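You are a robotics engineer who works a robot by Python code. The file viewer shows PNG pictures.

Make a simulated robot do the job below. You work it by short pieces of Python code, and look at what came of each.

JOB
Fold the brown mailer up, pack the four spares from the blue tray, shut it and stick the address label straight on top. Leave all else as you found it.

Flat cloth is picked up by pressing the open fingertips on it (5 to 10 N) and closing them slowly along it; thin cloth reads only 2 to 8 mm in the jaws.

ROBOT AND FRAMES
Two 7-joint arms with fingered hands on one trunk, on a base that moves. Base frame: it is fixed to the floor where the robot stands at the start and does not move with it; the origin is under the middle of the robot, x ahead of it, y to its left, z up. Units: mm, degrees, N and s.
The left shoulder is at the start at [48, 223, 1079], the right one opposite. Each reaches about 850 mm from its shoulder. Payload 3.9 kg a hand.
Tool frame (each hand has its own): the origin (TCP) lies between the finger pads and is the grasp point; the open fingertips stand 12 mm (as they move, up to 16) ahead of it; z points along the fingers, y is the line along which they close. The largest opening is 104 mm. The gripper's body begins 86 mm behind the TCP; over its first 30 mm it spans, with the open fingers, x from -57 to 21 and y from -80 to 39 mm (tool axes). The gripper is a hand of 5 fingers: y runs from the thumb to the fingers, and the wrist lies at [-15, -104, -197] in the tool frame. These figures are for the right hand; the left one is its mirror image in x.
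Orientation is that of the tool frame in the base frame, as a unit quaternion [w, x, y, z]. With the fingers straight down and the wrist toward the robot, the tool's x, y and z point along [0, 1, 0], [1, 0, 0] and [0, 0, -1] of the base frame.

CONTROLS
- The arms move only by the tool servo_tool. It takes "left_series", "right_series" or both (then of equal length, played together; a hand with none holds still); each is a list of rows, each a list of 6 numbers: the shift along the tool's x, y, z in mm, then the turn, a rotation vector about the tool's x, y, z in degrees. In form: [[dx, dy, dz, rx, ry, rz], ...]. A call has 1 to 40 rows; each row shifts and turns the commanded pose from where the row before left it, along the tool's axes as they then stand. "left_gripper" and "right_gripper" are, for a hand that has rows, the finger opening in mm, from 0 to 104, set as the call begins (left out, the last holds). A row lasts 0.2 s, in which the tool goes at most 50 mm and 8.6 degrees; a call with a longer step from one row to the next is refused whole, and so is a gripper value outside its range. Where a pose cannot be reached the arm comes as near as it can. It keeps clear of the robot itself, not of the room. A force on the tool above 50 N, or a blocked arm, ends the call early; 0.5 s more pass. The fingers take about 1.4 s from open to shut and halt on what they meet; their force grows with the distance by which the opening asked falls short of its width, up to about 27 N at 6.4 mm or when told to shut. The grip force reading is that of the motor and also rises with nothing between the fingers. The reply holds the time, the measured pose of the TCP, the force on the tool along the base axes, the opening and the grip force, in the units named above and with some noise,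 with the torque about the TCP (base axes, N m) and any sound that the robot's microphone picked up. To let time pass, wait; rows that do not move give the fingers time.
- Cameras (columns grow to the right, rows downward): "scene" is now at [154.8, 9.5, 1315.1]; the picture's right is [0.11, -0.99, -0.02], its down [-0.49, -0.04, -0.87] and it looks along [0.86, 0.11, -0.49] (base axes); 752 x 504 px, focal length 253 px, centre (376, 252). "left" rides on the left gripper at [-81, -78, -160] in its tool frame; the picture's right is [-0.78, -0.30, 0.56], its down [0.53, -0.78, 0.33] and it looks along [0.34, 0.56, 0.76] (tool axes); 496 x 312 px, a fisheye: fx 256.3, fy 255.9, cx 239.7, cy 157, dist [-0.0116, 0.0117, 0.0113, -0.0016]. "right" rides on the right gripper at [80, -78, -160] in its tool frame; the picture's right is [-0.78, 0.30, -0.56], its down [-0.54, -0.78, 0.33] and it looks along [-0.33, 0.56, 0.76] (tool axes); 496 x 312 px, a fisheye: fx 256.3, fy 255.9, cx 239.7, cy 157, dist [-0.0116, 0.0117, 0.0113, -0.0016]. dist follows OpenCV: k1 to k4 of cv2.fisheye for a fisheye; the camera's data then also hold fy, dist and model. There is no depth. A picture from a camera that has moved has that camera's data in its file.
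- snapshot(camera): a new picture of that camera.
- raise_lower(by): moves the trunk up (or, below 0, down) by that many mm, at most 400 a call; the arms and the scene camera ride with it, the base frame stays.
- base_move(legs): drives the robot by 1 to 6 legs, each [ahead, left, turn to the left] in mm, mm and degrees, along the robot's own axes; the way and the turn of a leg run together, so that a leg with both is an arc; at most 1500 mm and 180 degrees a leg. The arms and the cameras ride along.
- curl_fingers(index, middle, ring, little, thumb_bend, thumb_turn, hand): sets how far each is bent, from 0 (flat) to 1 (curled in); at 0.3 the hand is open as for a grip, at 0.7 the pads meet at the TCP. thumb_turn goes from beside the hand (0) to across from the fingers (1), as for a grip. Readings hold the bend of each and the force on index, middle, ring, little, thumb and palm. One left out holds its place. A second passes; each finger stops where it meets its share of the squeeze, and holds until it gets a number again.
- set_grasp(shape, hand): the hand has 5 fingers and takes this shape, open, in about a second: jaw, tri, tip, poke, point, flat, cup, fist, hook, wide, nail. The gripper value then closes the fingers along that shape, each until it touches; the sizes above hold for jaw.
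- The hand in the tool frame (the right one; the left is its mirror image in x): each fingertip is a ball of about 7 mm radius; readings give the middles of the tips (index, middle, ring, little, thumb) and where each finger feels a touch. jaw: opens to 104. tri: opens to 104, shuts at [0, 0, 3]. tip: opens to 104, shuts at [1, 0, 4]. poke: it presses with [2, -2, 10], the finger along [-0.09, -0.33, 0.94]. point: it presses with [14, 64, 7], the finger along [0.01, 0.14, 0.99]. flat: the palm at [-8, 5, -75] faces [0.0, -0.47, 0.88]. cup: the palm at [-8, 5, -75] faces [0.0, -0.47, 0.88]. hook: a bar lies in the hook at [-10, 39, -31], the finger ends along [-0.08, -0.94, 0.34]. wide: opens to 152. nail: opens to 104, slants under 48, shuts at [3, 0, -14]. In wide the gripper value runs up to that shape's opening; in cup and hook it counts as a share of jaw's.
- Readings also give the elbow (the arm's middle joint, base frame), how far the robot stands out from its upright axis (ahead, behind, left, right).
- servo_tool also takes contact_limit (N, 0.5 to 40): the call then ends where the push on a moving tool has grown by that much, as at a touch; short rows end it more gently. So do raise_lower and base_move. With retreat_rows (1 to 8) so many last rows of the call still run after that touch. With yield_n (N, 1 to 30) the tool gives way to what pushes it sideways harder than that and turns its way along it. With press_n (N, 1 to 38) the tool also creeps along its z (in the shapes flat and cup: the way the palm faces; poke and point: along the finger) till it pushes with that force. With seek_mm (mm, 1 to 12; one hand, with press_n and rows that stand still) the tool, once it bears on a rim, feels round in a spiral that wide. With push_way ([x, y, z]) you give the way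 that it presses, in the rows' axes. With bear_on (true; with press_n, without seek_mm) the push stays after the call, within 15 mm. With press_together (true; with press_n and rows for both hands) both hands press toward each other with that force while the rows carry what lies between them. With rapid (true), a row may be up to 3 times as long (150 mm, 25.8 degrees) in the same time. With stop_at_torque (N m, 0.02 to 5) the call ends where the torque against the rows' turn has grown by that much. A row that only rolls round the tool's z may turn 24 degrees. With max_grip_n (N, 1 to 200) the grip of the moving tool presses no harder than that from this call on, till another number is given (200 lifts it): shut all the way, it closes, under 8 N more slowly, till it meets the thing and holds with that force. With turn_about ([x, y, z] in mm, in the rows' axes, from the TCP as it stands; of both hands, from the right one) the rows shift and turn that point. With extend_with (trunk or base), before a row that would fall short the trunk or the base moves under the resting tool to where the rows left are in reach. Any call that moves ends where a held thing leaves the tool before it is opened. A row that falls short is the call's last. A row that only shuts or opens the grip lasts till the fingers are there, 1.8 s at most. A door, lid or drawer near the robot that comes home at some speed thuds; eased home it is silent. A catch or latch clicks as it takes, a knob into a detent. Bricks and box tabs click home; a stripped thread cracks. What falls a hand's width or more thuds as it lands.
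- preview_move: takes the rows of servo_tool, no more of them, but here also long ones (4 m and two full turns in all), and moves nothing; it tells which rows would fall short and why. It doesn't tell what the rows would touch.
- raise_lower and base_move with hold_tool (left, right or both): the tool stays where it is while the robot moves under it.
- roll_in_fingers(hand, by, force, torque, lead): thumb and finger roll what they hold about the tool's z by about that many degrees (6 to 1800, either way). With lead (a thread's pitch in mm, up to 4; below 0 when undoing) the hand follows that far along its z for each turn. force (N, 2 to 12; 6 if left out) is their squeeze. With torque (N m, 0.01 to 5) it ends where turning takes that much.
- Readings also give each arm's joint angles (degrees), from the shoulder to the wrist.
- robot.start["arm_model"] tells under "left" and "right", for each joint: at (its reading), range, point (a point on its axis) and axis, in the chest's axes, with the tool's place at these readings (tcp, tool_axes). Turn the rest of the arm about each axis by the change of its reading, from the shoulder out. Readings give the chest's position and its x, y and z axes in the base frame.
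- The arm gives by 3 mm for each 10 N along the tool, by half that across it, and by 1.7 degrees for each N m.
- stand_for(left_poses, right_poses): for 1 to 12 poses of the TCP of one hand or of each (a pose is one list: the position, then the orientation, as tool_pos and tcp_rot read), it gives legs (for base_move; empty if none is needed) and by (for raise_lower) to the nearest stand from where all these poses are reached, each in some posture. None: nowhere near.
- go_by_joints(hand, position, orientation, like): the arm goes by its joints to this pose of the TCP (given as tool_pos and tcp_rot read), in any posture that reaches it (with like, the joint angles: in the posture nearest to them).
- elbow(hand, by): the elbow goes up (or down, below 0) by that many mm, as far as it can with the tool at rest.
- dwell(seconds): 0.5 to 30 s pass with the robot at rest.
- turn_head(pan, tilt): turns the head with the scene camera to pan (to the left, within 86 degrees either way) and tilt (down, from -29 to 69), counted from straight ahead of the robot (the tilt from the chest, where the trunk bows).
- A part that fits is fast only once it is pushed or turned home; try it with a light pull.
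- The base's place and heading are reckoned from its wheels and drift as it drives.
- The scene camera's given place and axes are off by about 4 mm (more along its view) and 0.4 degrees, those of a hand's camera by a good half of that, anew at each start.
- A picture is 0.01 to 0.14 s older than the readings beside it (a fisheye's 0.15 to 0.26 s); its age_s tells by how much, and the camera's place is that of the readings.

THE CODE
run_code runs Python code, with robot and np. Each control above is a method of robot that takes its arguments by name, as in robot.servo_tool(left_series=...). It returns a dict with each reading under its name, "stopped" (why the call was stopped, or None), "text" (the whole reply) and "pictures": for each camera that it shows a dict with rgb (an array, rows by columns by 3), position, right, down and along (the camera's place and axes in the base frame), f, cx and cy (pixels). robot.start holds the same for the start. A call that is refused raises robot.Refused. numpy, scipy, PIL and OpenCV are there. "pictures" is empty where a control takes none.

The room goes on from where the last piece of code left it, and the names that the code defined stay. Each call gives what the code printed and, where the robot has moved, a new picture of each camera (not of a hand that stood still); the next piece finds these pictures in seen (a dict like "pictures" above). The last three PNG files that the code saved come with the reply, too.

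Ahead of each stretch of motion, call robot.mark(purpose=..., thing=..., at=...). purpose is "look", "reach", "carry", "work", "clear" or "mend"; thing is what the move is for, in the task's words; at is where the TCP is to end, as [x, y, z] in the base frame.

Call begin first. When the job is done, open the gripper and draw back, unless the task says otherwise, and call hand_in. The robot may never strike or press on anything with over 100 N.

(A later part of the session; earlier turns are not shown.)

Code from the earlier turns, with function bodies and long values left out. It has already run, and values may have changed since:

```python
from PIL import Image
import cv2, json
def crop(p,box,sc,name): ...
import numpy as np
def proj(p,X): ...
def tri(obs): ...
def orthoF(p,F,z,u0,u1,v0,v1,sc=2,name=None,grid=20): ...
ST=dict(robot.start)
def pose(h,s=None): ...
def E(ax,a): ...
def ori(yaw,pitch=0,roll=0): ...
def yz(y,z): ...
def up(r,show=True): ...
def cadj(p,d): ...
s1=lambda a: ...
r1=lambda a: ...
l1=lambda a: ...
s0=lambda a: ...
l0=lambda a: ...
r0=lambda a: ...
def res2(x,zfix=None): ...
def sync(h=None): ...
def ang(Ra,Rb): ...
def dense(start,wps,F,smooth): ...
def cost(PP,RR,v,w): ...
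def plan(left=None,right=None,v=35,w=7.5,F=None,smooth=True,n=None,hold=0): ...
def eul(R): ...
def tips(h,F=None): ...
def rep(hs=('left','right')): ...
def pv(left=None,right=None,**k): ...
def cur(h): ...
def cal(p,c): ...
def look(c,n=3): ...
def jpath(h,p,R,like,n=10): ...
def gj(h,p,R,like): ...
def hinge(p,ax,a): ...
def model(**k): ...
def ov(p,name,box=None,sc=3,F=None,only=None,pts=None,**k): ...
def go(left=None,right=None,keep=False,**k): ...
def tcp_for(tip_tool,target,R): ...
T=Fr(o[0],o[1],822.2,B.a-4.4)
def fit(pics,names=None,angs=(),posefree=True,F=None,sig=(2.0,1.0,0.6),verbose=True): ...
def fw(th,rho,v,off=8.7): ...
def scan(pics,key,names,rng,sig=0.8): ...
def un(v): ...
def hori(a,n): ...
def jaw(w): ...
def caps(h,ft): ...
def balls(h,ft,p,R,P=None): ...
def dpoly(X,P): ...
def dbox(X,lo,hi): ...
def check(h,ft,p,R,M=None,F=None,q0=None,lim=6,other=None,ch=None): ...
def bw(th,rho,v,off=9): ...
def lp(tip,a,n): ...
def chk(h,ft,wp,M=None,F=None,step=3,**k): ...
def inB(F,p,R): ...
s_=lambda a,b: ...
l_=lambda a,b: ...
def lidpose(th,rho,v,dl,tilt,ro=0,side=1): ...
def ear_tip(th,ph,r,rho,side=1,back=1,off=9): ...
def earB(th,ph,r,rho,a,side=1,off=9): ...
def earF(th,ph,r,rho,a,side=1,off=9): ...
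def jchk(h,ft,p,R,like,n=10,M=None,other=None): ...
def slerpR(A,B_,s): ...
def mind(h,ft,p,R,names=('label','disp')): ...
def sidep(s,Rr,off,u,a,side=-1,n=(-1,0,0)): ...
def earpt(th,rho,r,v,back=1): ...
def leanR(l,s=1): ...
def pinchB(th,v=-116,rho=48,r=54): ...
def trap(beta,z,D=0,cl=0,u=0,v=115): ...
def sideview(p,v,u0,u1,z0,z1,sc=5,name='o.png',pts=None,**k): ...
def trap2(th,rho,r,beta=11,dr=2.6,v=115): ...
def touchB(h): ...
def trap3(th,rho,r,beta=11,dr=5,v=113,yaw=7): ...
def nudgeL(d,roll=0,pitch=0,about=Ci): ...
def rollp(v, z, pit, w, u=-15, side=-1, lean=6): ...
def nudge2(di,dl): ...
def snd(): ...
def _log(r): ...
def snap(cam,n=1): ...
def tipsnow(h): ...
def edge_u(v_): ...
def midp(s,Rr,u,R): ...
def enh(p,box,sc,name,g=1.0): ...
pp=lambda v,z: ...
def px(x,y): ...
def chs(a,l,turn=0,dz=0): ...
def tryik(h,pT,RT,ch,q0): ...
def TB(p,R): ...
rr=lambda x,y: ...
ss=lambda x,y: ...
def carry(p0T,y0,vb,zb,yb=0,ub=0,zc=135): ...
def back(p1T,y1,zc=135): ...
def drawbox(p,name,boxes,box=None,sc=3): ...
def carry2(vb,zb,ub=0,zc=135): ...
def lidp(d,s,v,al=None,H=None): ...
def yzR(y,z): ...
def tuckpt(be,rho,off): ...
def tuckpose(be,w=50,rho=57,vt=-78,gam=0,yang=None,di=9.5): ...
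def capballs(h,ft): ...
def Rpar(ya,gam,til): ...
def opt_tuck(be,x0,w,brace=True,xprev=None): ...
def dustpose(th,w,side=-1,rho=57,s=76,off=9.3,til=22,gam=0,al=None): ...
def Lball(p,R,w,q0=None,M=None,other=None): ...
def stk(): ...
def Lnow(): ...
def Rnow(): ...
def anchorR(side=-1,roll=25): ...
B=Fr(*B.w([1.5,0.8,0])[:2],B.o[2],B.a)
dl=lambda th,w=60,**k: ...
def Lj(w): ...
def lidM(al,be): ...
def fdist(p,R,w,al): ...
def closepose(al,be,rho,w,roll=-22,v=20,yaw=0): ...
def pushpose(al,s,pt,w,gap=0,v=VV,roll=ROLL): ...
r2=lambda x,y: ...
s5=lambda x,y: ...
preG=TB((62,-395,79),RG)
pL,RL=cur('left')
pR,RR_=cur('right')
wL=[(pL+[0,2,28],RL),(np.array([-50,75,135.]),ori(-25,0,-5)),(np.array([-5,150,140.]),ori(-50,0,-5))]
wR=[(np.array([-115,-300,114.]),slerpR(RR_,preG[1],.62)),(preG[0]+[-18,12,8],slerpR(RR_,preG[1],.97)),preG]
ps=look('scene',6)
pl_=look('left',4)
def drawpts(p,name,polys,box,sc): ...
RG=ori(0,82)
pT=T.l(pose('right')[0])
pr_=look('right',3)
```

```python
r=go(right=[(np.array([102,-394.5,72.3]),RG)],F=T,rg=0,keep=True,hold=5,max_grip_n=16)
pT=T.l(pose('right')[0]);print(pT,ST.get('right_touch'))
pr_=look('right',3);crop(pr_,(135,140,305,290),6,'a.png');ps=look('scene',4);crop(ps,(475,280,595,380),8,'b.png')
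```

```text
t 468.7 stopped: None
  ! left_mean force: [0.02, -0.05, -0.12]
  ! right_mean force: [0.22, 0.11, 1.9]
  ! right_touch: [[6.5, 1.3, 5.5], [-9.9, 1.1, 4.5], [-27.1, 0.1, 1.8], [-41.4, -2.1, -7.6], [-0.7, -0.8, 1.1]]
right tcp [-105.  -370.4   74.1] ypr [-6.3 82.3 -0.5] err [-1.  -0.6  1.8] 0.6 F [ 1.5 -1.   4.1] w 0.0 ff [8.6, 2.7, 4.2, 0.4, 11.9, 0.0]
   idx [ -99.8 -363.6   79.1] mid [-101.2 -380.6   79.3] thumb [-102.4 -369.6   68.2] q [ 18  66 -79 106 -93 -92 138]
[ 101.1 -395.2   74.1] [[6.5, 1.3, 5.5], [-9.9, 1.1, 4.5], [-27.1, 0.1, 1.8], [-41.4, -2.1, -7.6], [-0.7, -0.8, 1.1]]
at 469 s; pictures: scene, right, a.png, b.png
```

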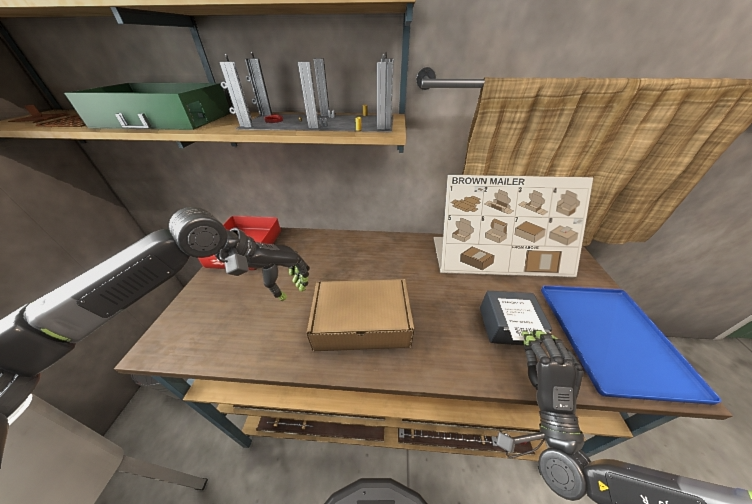

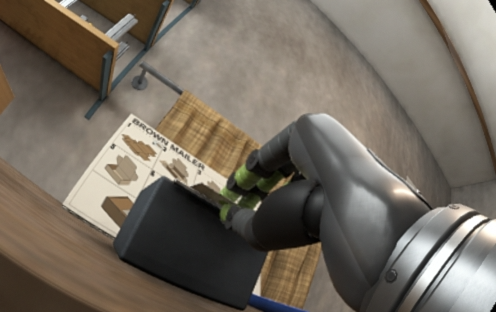

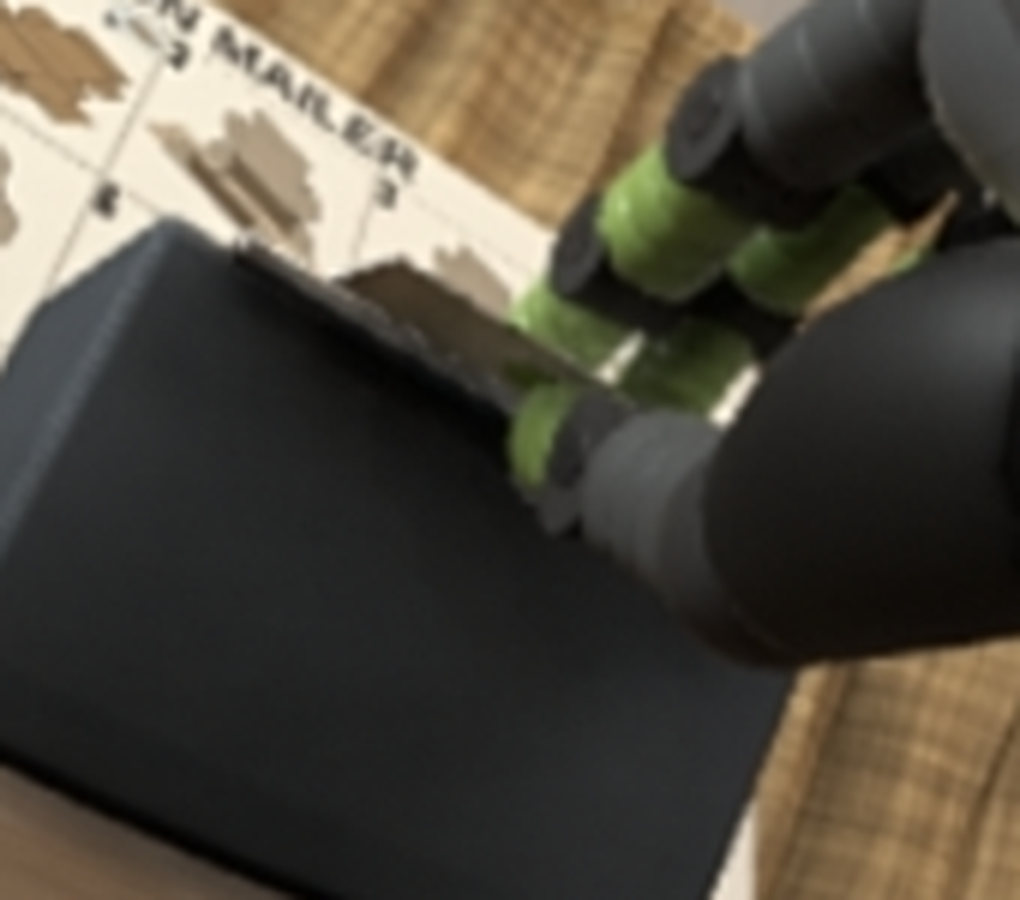

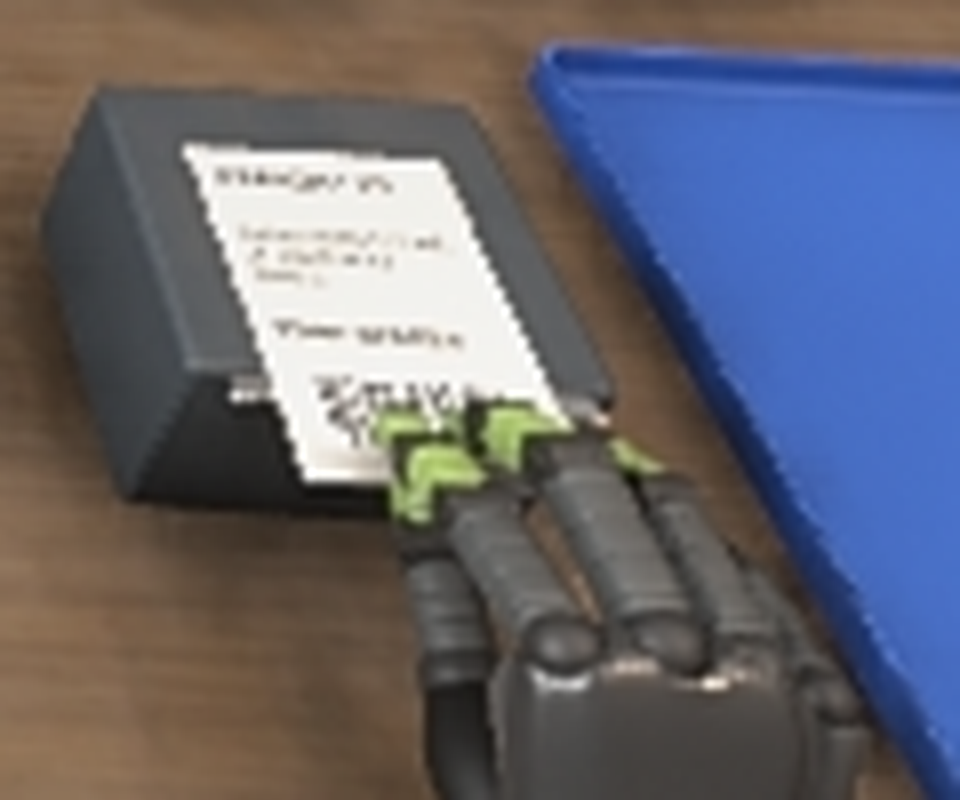

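```python
robot.mark(purpose="carry",thing="address label onto the mailer's lid",at=B.w([-46,-18,104]).tolist())
r=go(right=[(np.array([103,-394.5,92.]),ori(0,80))],F=T,v=3,keep=True,contact_limit=9)
pT=T.l(pose('right')[0]);print(pT,ST.get('right_touch'))
pr_=look('right',3);crop(pr_,(115,140,305,290),5.5,'a.png');ps=look('scene',4);crop(ps,(475,280,595,380),8,'b.png')
```

```text
t 470.5 stopped: None
  ! right_touch: [[5.1, 1.3, 4.2], [-10.9, 0.6, 4.4], [-24.2, -3.9, -0.7], -, [0.6, 0.2, 1.9]]
right tcp [-103.2 -367.7   91. ] ypr [-6.1 79.9 -0.3] err [-0.1  2.2 -1. ] 0.3 F [-1.  -0.5  0.5] w 0.0 ff [8.7, 3.5, 0.6, 0.0, 14.6, 0.1]
   idx [ -98.5 -362.2   95.4] mid [ -99.1 -378.    95.9] thumb [-100.8 -366.9   85. ] q [ 18  69 -78 112 -90 -89 136]
[ 102.7 -392.4   91. ] [[5.1, 1.3, 4.2], [-10.9, 0.6, 4.4], [-24.2, -3.9, -0.7], None, [0.6, 0.2, 1.9]]
at 471 s; pictures: scene, right, a.png, b.png
```

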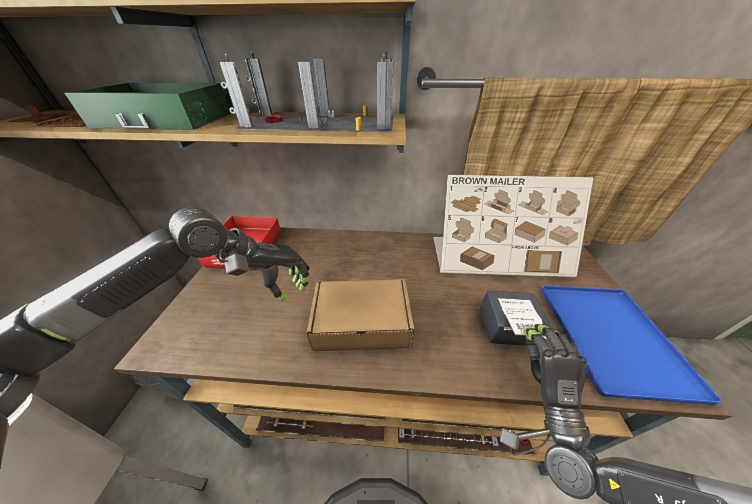

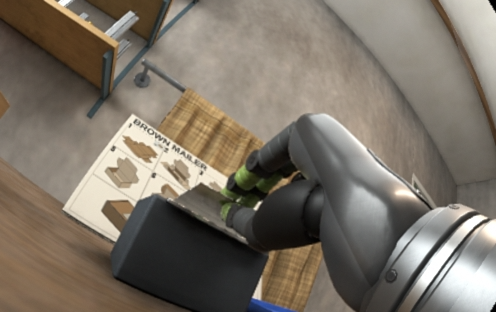

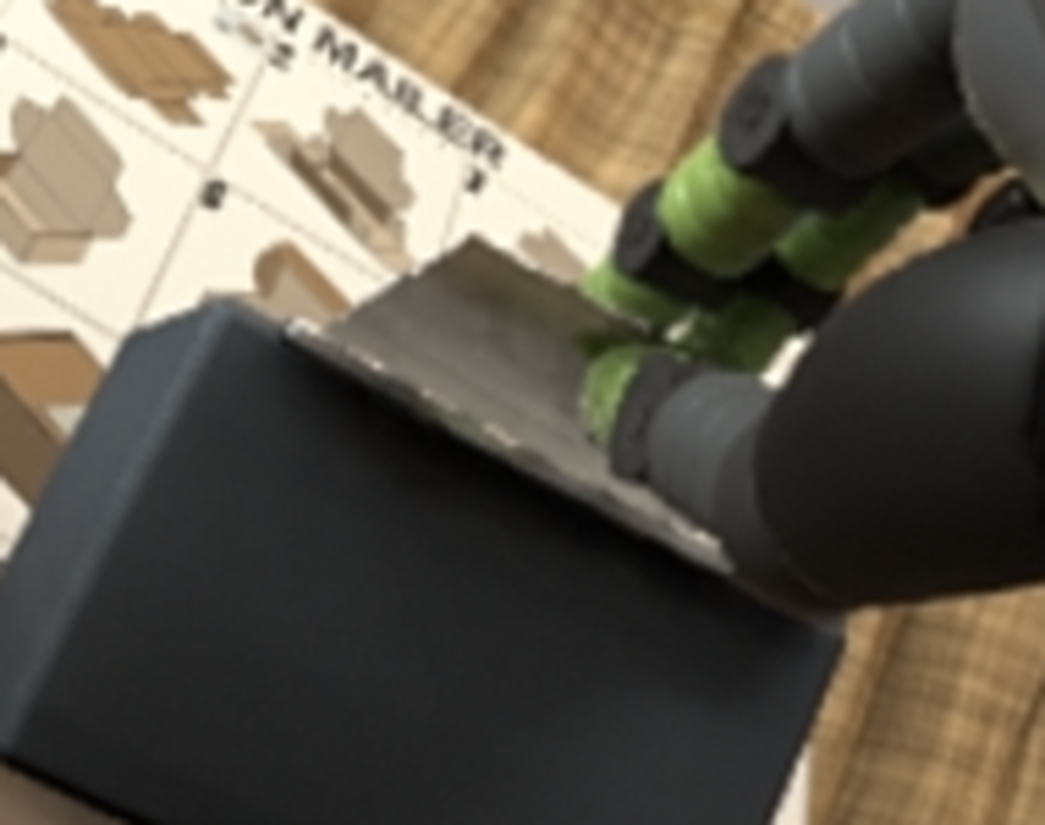

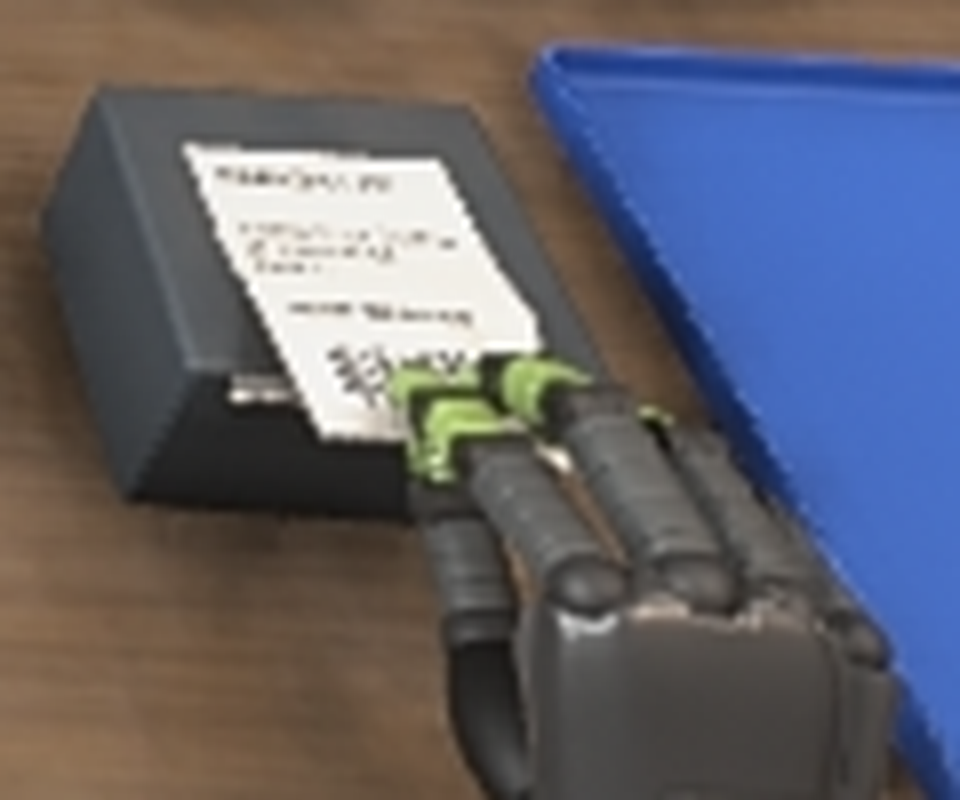

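```python
r=go(right=[(np.array([108,-394.5,115.]),ori(0,80)),(np.array([110,-394.5,150.]),ori(0,80))],F=T,v=7,keep=True,contact_limit=8)
pT=T.l(pose('right')[0]);print(pT,ST.get('right_touch'))
pr_=look('right',3);crop(pr_,(115,140,305,300),5.5,'a.png');ps=look('scene',4);crop(ps,(475,260,605,380),8,'b.png')
```

```text
t 473.6 stopped: None
  ! right_touch: [[5.8, -0.5, 3.4], [-11.0, 0.6, 3.1], -, -, [0.1, 0.3, 2.6]]
right tcp [ -97.5 -369.4  149.4] ypr [-6.2 79.9 -0.2] err [-1.4  1.2 -0.6] 0.2 F [ 0.  -0.4 -0.5] w 0.0 ff [8.4, 3.8, 0.1, 0.0, 13.2, 0.0]
   idx [ -91.8 -364.7  153.4] mid [ -93.6 -381.4  154.9] thumb [ -96.  -369.7  143.8] q [ 20  76 -75 122 -86 -86 132]
[ 108.5 -393.4  149.4] [[5.8, -0.5, 3.4], [-11.0, 0.6, 3.1], None, None, [0.1, 0.3, 2.6]]
at 474 s; pictures: scene, right, a.png, b.png
```

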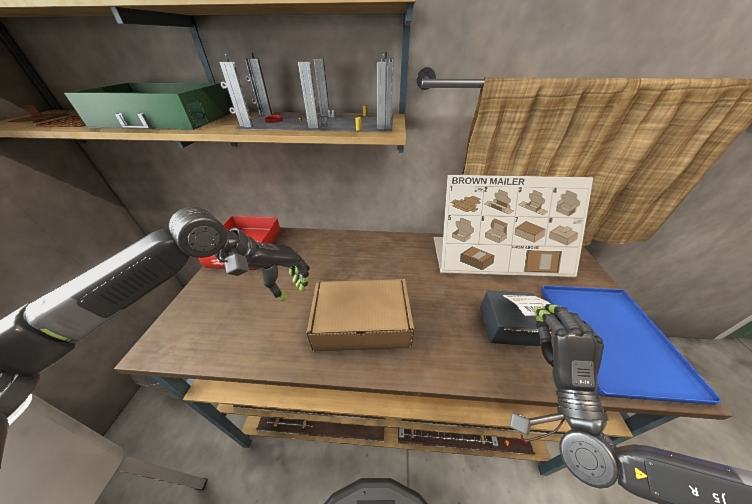

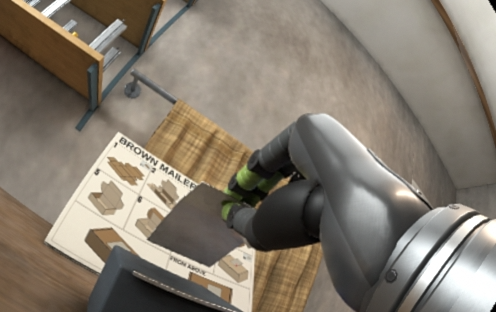

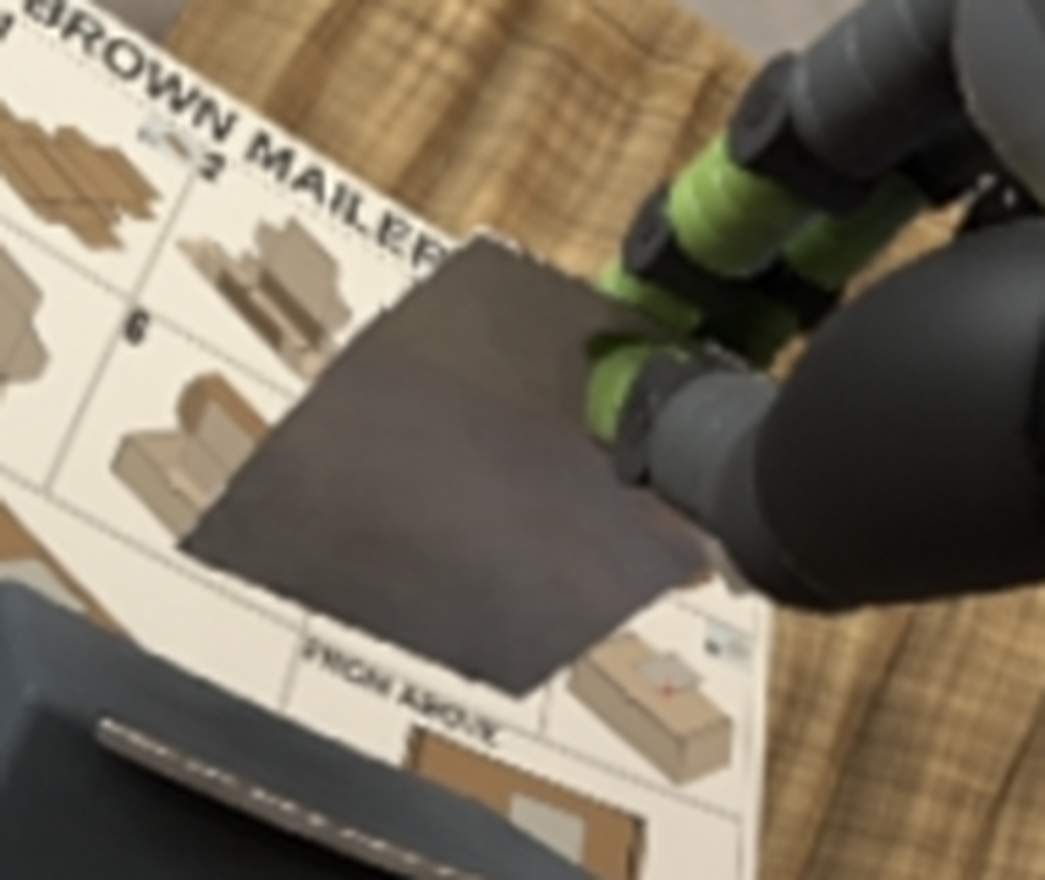

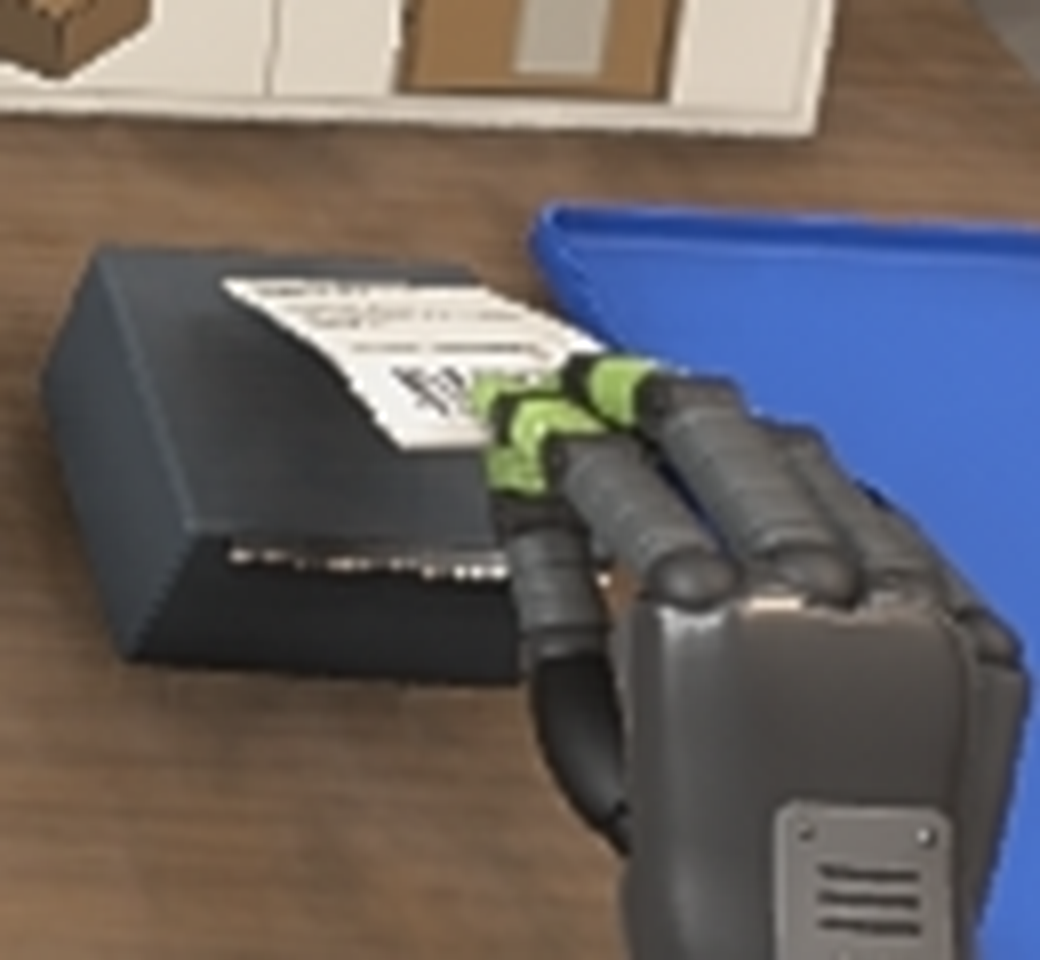

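```python
rq=lambda x,y:(pr_,115+x/5.5,140+y/5.5);sq=lambda x,y:(ps,475+x/8,260+y/8)
p,R=pose('right');LH={}
for n,o in {'farL':[rq(180,545),sq(220,280)],'farR':[rq(518,698),sq(482,287)],'nearL':[rq(480,236),sq(400,448)]}.items():
    X,e=tri(o);LH[n]=R.T@(X-p);print(n,T.l(X),'rel',T.l(X)-T.l(p),'tool',LH[n],np.round(e,1))
d=T.R.T@R@(LH['farL']-LH['farR']);print(d,np.linalg.norm(d),np.degrees(np.arctan2(-d[0],d[1])))
ps=look('scene',10);pl_=look('left',6);CL0=(ps,pl_)
Image.fromarray(orthoF(ps,B,78,-100,100,-150,150,3.6,None,grid=20)).save('a.png')
Image.fromarray(orthoF(pl_,B,78,-100,100,-150,150,3.6,None,grid=20)).save('b.png')
```

```text
farL [ 199.9 -362.3   94.1] rel [ 91.4  31.2 -55.3] tool [ 31.3 -38.4  99.7] [1.2 1.2]
farR [ 199.9 -437.8   96.8] rel [ 91.4 -44.3 -52.6] tool [-44.2 -35.9  99.2] [0.3 0.3]
nearL [ 100.2 -359.   146.9] rel [-8.3 34.4 -2.5] tool [34.4 -3.8 -7.7] [0.4 0.4]
[-0.  75.5 -2.7] 75.57502298524602 0.0133877503747829
at 474 s; pictures: a.png, b.png
```

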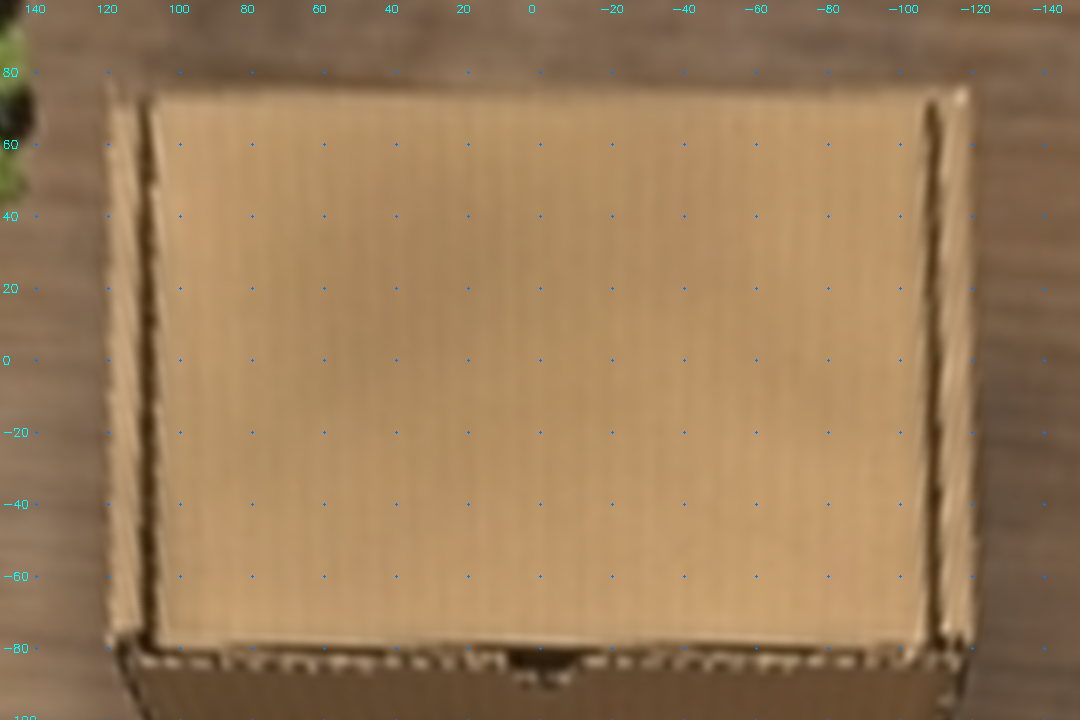

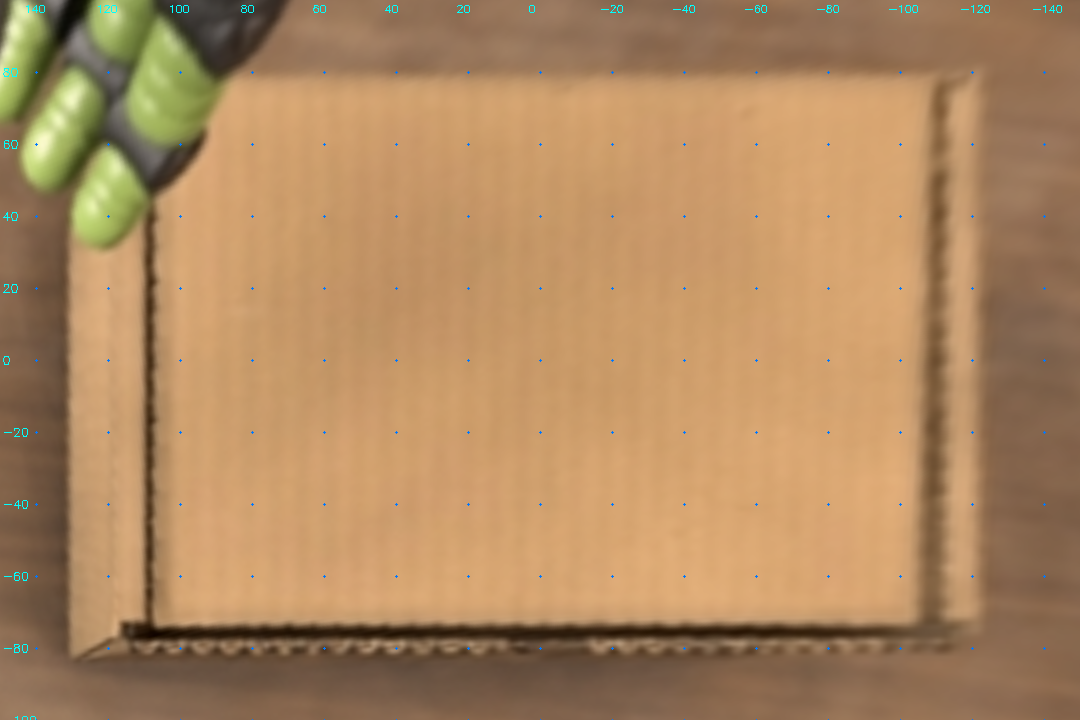

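```python
RP=ori(0.3,80,2)
sync('right');p,R=cur('right')
wp=[(np.array([-75,-260,162.]),slerpR(R,RP,.4)),(np.array([-42,-90,160.]),slerpR(R,RP,.9)),(np.array([-33,-13,148.]),RP)]
chk('right',jaw(0),wp,step=3,lim=8,other=Lnow())
r=go(right=wp,v=28,hold=3)
ps=look('scene',6);pl_=look('left',6);pr_=look('right',4)
crop(ps,(300,250,440,360),7.5,'a.png');crop(pl_,(200,0,440,220),4.5,'b.png');crop(pr_,(115,140,305,300),5.5,'c.png')
```

```text
[ -78 -273  162] q [ 19  62 -68 126 -85 -78 115]  []
   [ -57 -176  162] q [ 19  43 -65 123 -86 -71 102]  []
   [-40 -78 159] q [ 21  25 -66 114 -89 -67  95]  []
   [-33 -13 148] q [ 21  13 -68 104 -93 -67  94]  []
t 477.8 stopped: None
  ! left_mean force: [0.02, 0.03, 0.1]
  ! right_mean force: [-0.12, 0.06, -0.1]
  ! right_touch: [[5.1, 1.3, 3.3], [-10.4, 1.4, 3.0], -, -, [-0.1, -0.1, 3.1]]
right tcp [-30.6 -13.2 147.9] ypr [ 0.5 80.   1.9] err [ 2.4 -0.2 -0.1] 0.2 F [ 0.7 -0.2  0. ] w 0.0 ff [8.5, 3.5, 0.1, 0.0, 12.1, 0.0]
   idx [-26.8  -9.7 152.4] mid [-25.3 -24.8 153. ] thumb [-29.  -13.1 142.3] q [ 33  17 -81 104 -84 -79  94]
at 478 s; pictures: scene, right, a.png, b.png, c.png
```

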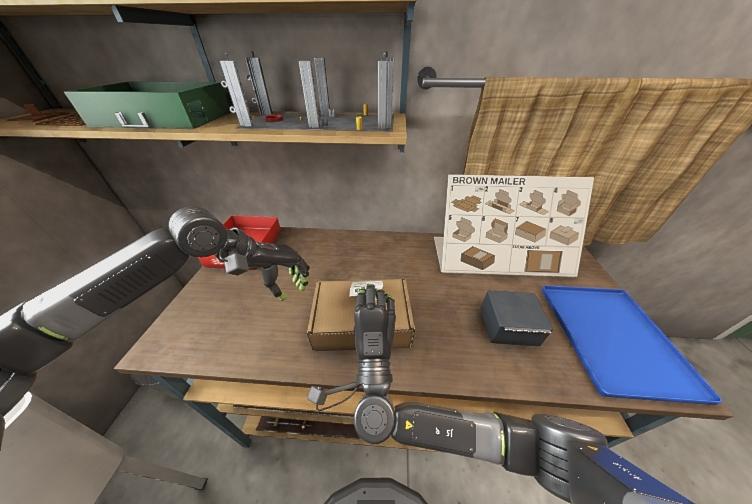

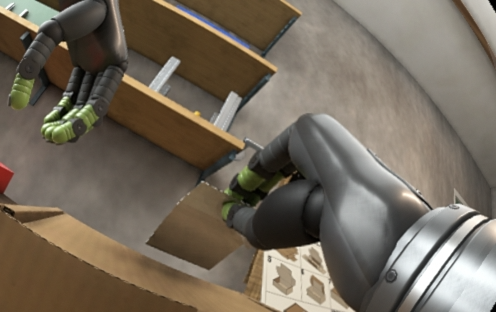

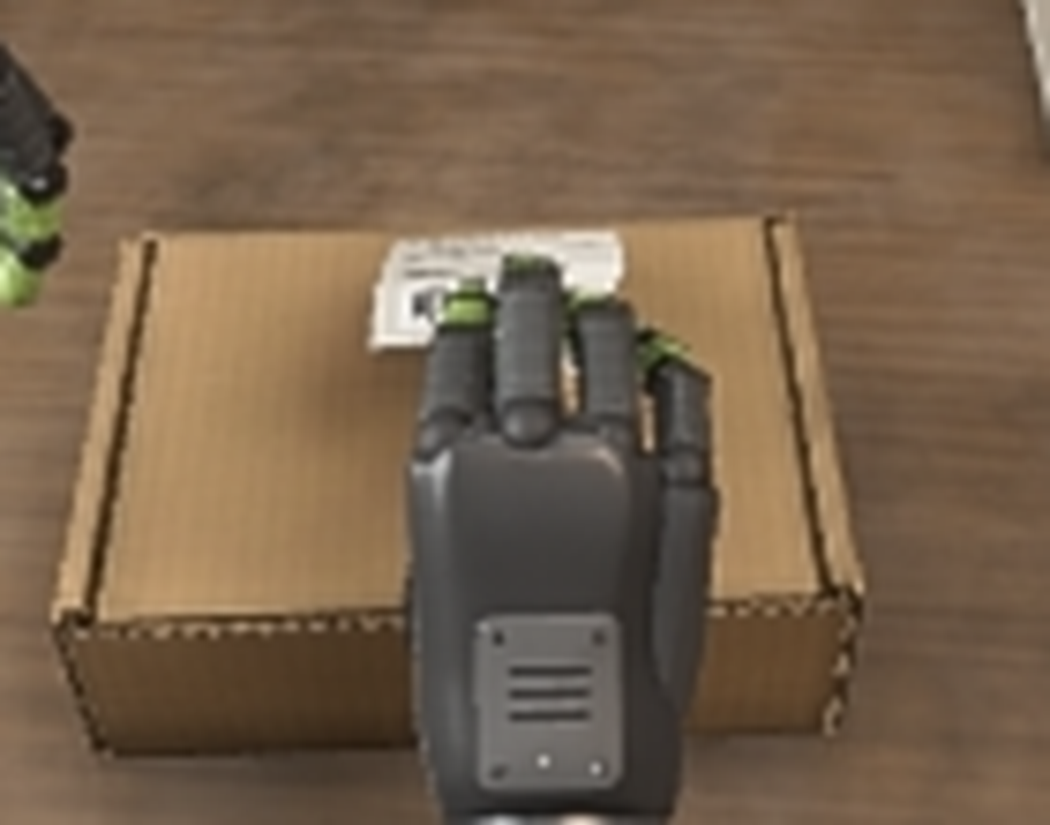

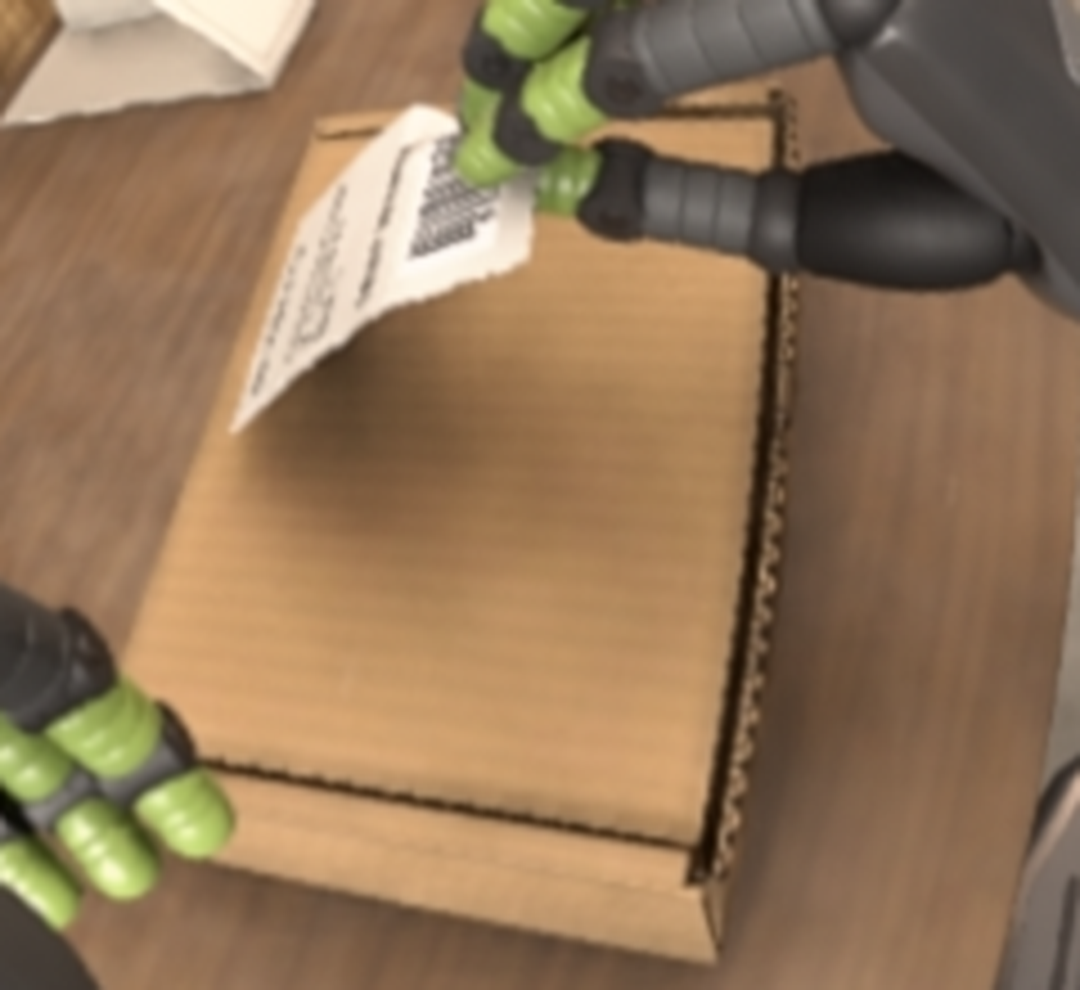

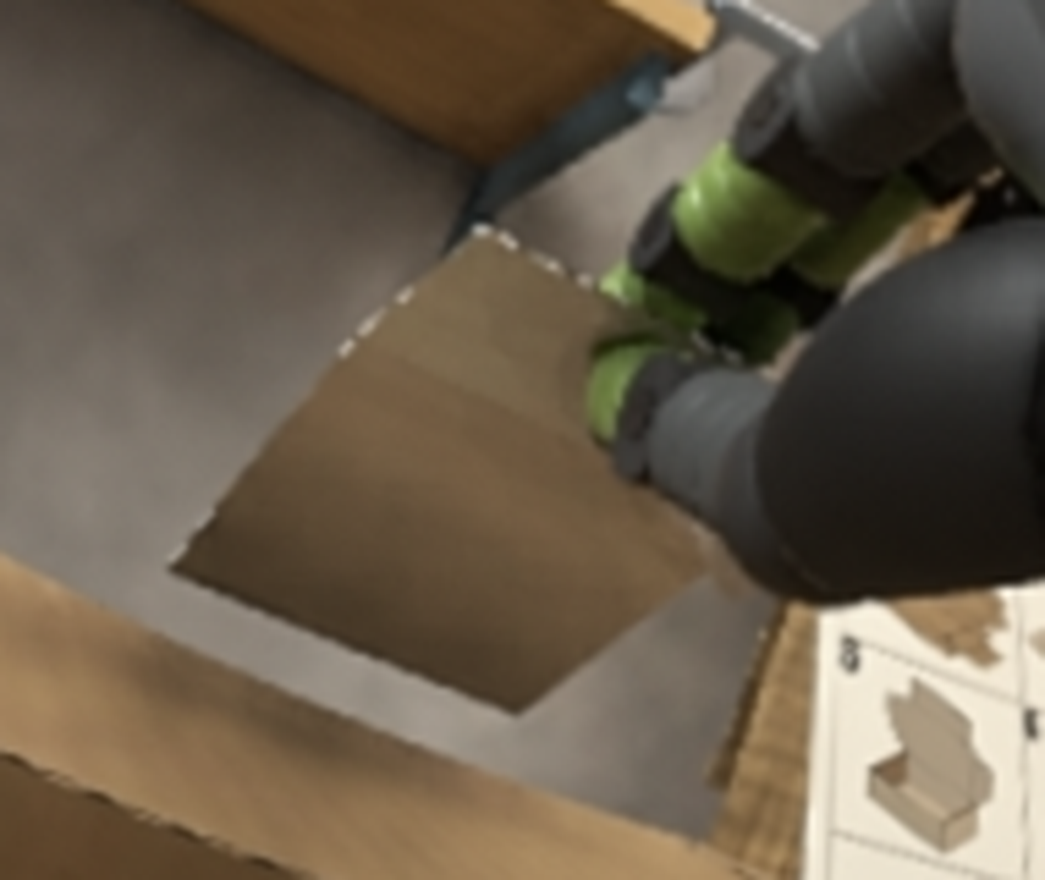

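```python
ps=look('scene',4); pl_=look('left',4); pr_=look('right',4)
crop(ps,(300,220,420,320),7.5,'s.png')
crop(pl_,(100,0,400,200),3.5,'l.png')
crop(pr_,(60,80,360,312),3.5,'r.png')
print(cur('left'),cur('right'))
```

```text
(array([ -5., 150., 140.]), array([[ 0.8,  0.6, -0.1],
       [ 0.6, -0.8, -0.1],
       [-0.1, -0. , -1. ]])) (array([-33., -13., 148.]), array([[-0. ,  0.2,  1. ],
       [ 1. , -0. ,  0. ],
       [ 0. ,  1. , -0.2]]))
at 478 s; pictures: s.png, l.png, r.png
```

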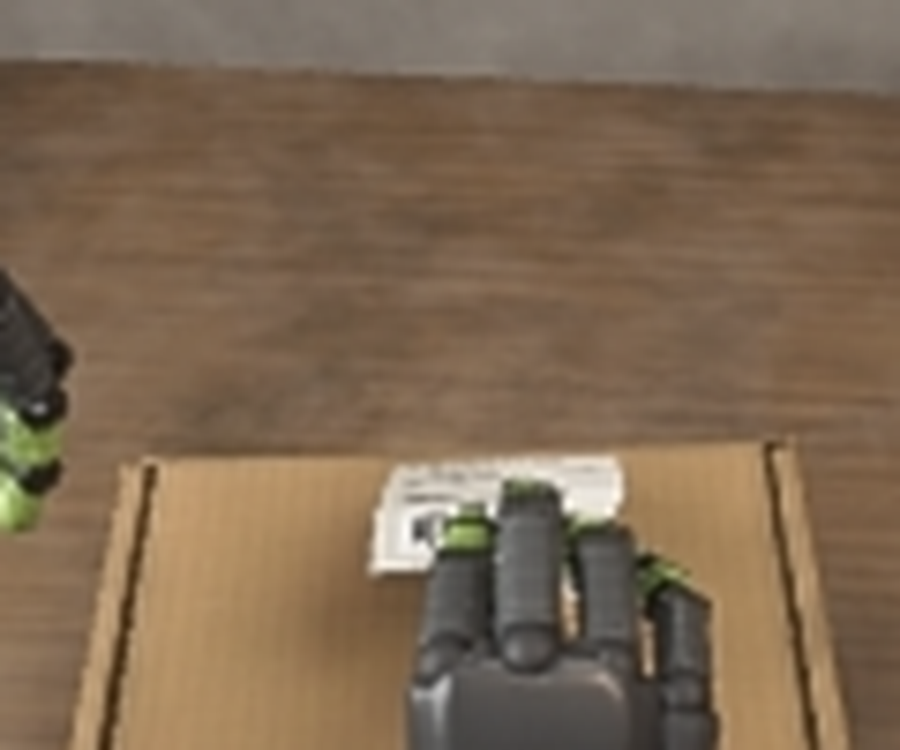

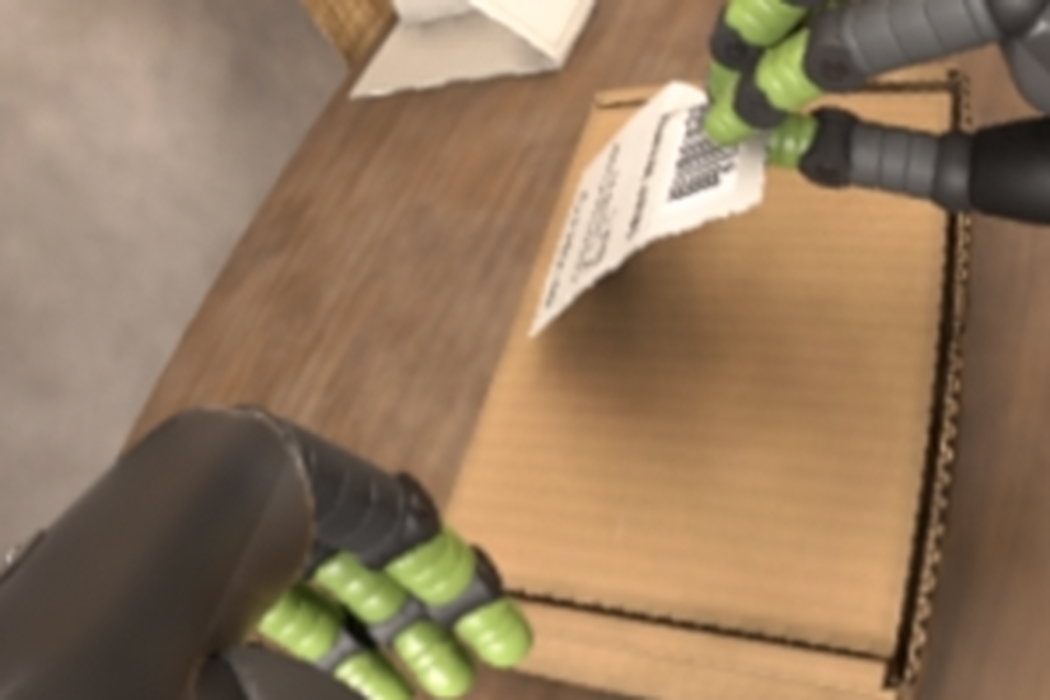

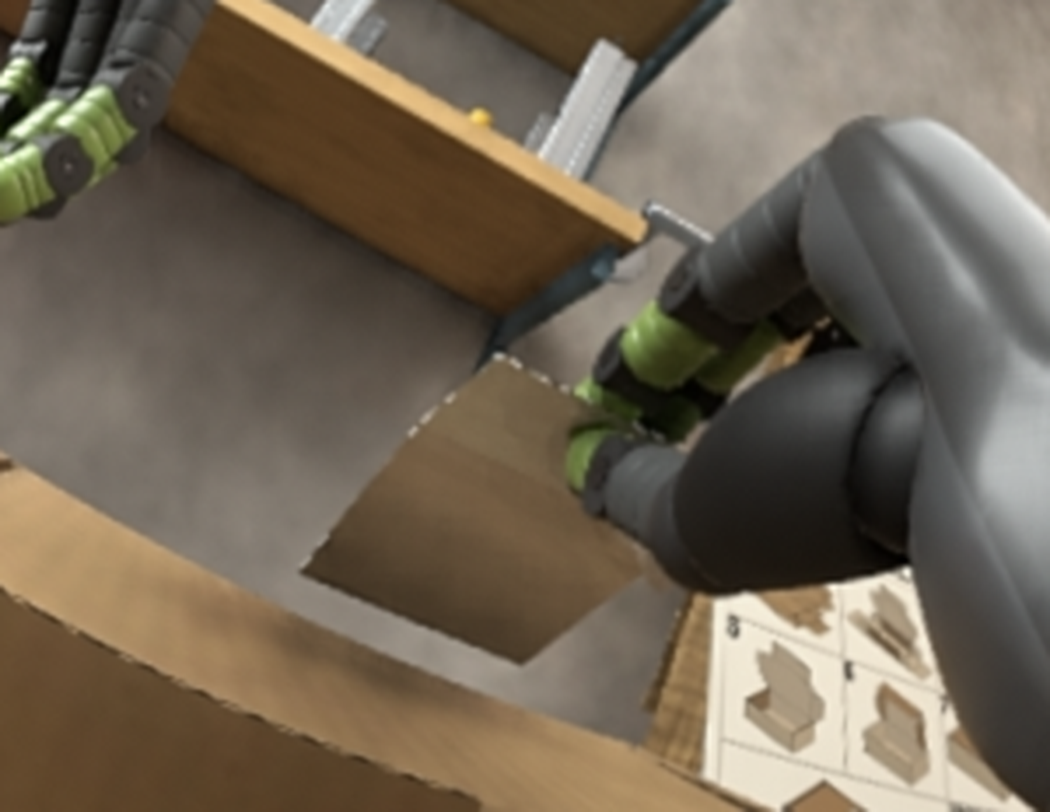

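```python
def T3(obs):
    X,e=tri(obs);return np.round(B.l(X),1),np.round(e,1)
rFL=(pr_,60+301/3.5,80+571/3.5);rFR=(pr_,60+521/3.5,80+664/3.5);rNL=(pr_,60+498/3.5,80+353/3.5)
lFL=(pl_,100+531/3.5,336/3.5);lNL=(pl_,100+760/3.5,203/3.5);lFR=(pl_,100+580/3.5,176/3.5)
sNL=(ps,300+371/7.5,220+573/7.5);sFL=(ps,300+398/7.5,220+466/7.5);sFR=(ps,300+612/7.5,220+456/7.5)
print('FL',T3([rFL,lFL]),T3([rFL,lFL,sFL]),T3([rFL,sFL]))
print('FR',T3([rFR,lFR]),T3([rFR,lFR,sFR]),T3([rFR,sFR]))
print('NL',T3([rNL,lNL]),T3([rNL,lNL,sNL]),T3([lNL,sNL]))
crop(pl_,(220,10,340,110),8,'l.png')
orthoF(pl_,B,78,-100,100,-150,150,3.6,'o.png',grid=20)
print(tips('right'))
```

```text
FL (array([60. , 21.1, 90.3]), array([1., 1.])) (array([58.8, 21.4, 90.2]), array([1.2, 1.4, 1.2])) (array([56.3, 21.1, 91.1]), array([0.2, 0.2]))
FR (array([ 63. , -55.3,  90.8]), array([1.7, 1.7])) (array([ 60.5, -53.5,  91. ]), array([2.1, 2.3, 1.7])) (array([ 56.7, -53.3,  92.1]), array([0.7, 0.7]))
NL (array([-36.7,  21.7, 150.2]), array([0.9, 0.9])) (array([-38. ,  22.2, 149.7]), array([1.1, 1.6, 1.5])) (array([-37.1,  22.2, 148.3]), array([1.3, 1.3]))
[[-26.8  -9.7 152.4]
 [-25.3 -24.8 153. ]
 [-31.6 -39.4 147.7]
 [-43.1 -56.2 150.7]
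 [-29.  -13.1 142.3]]
at 478 s; pictures: l.png, o.png
```

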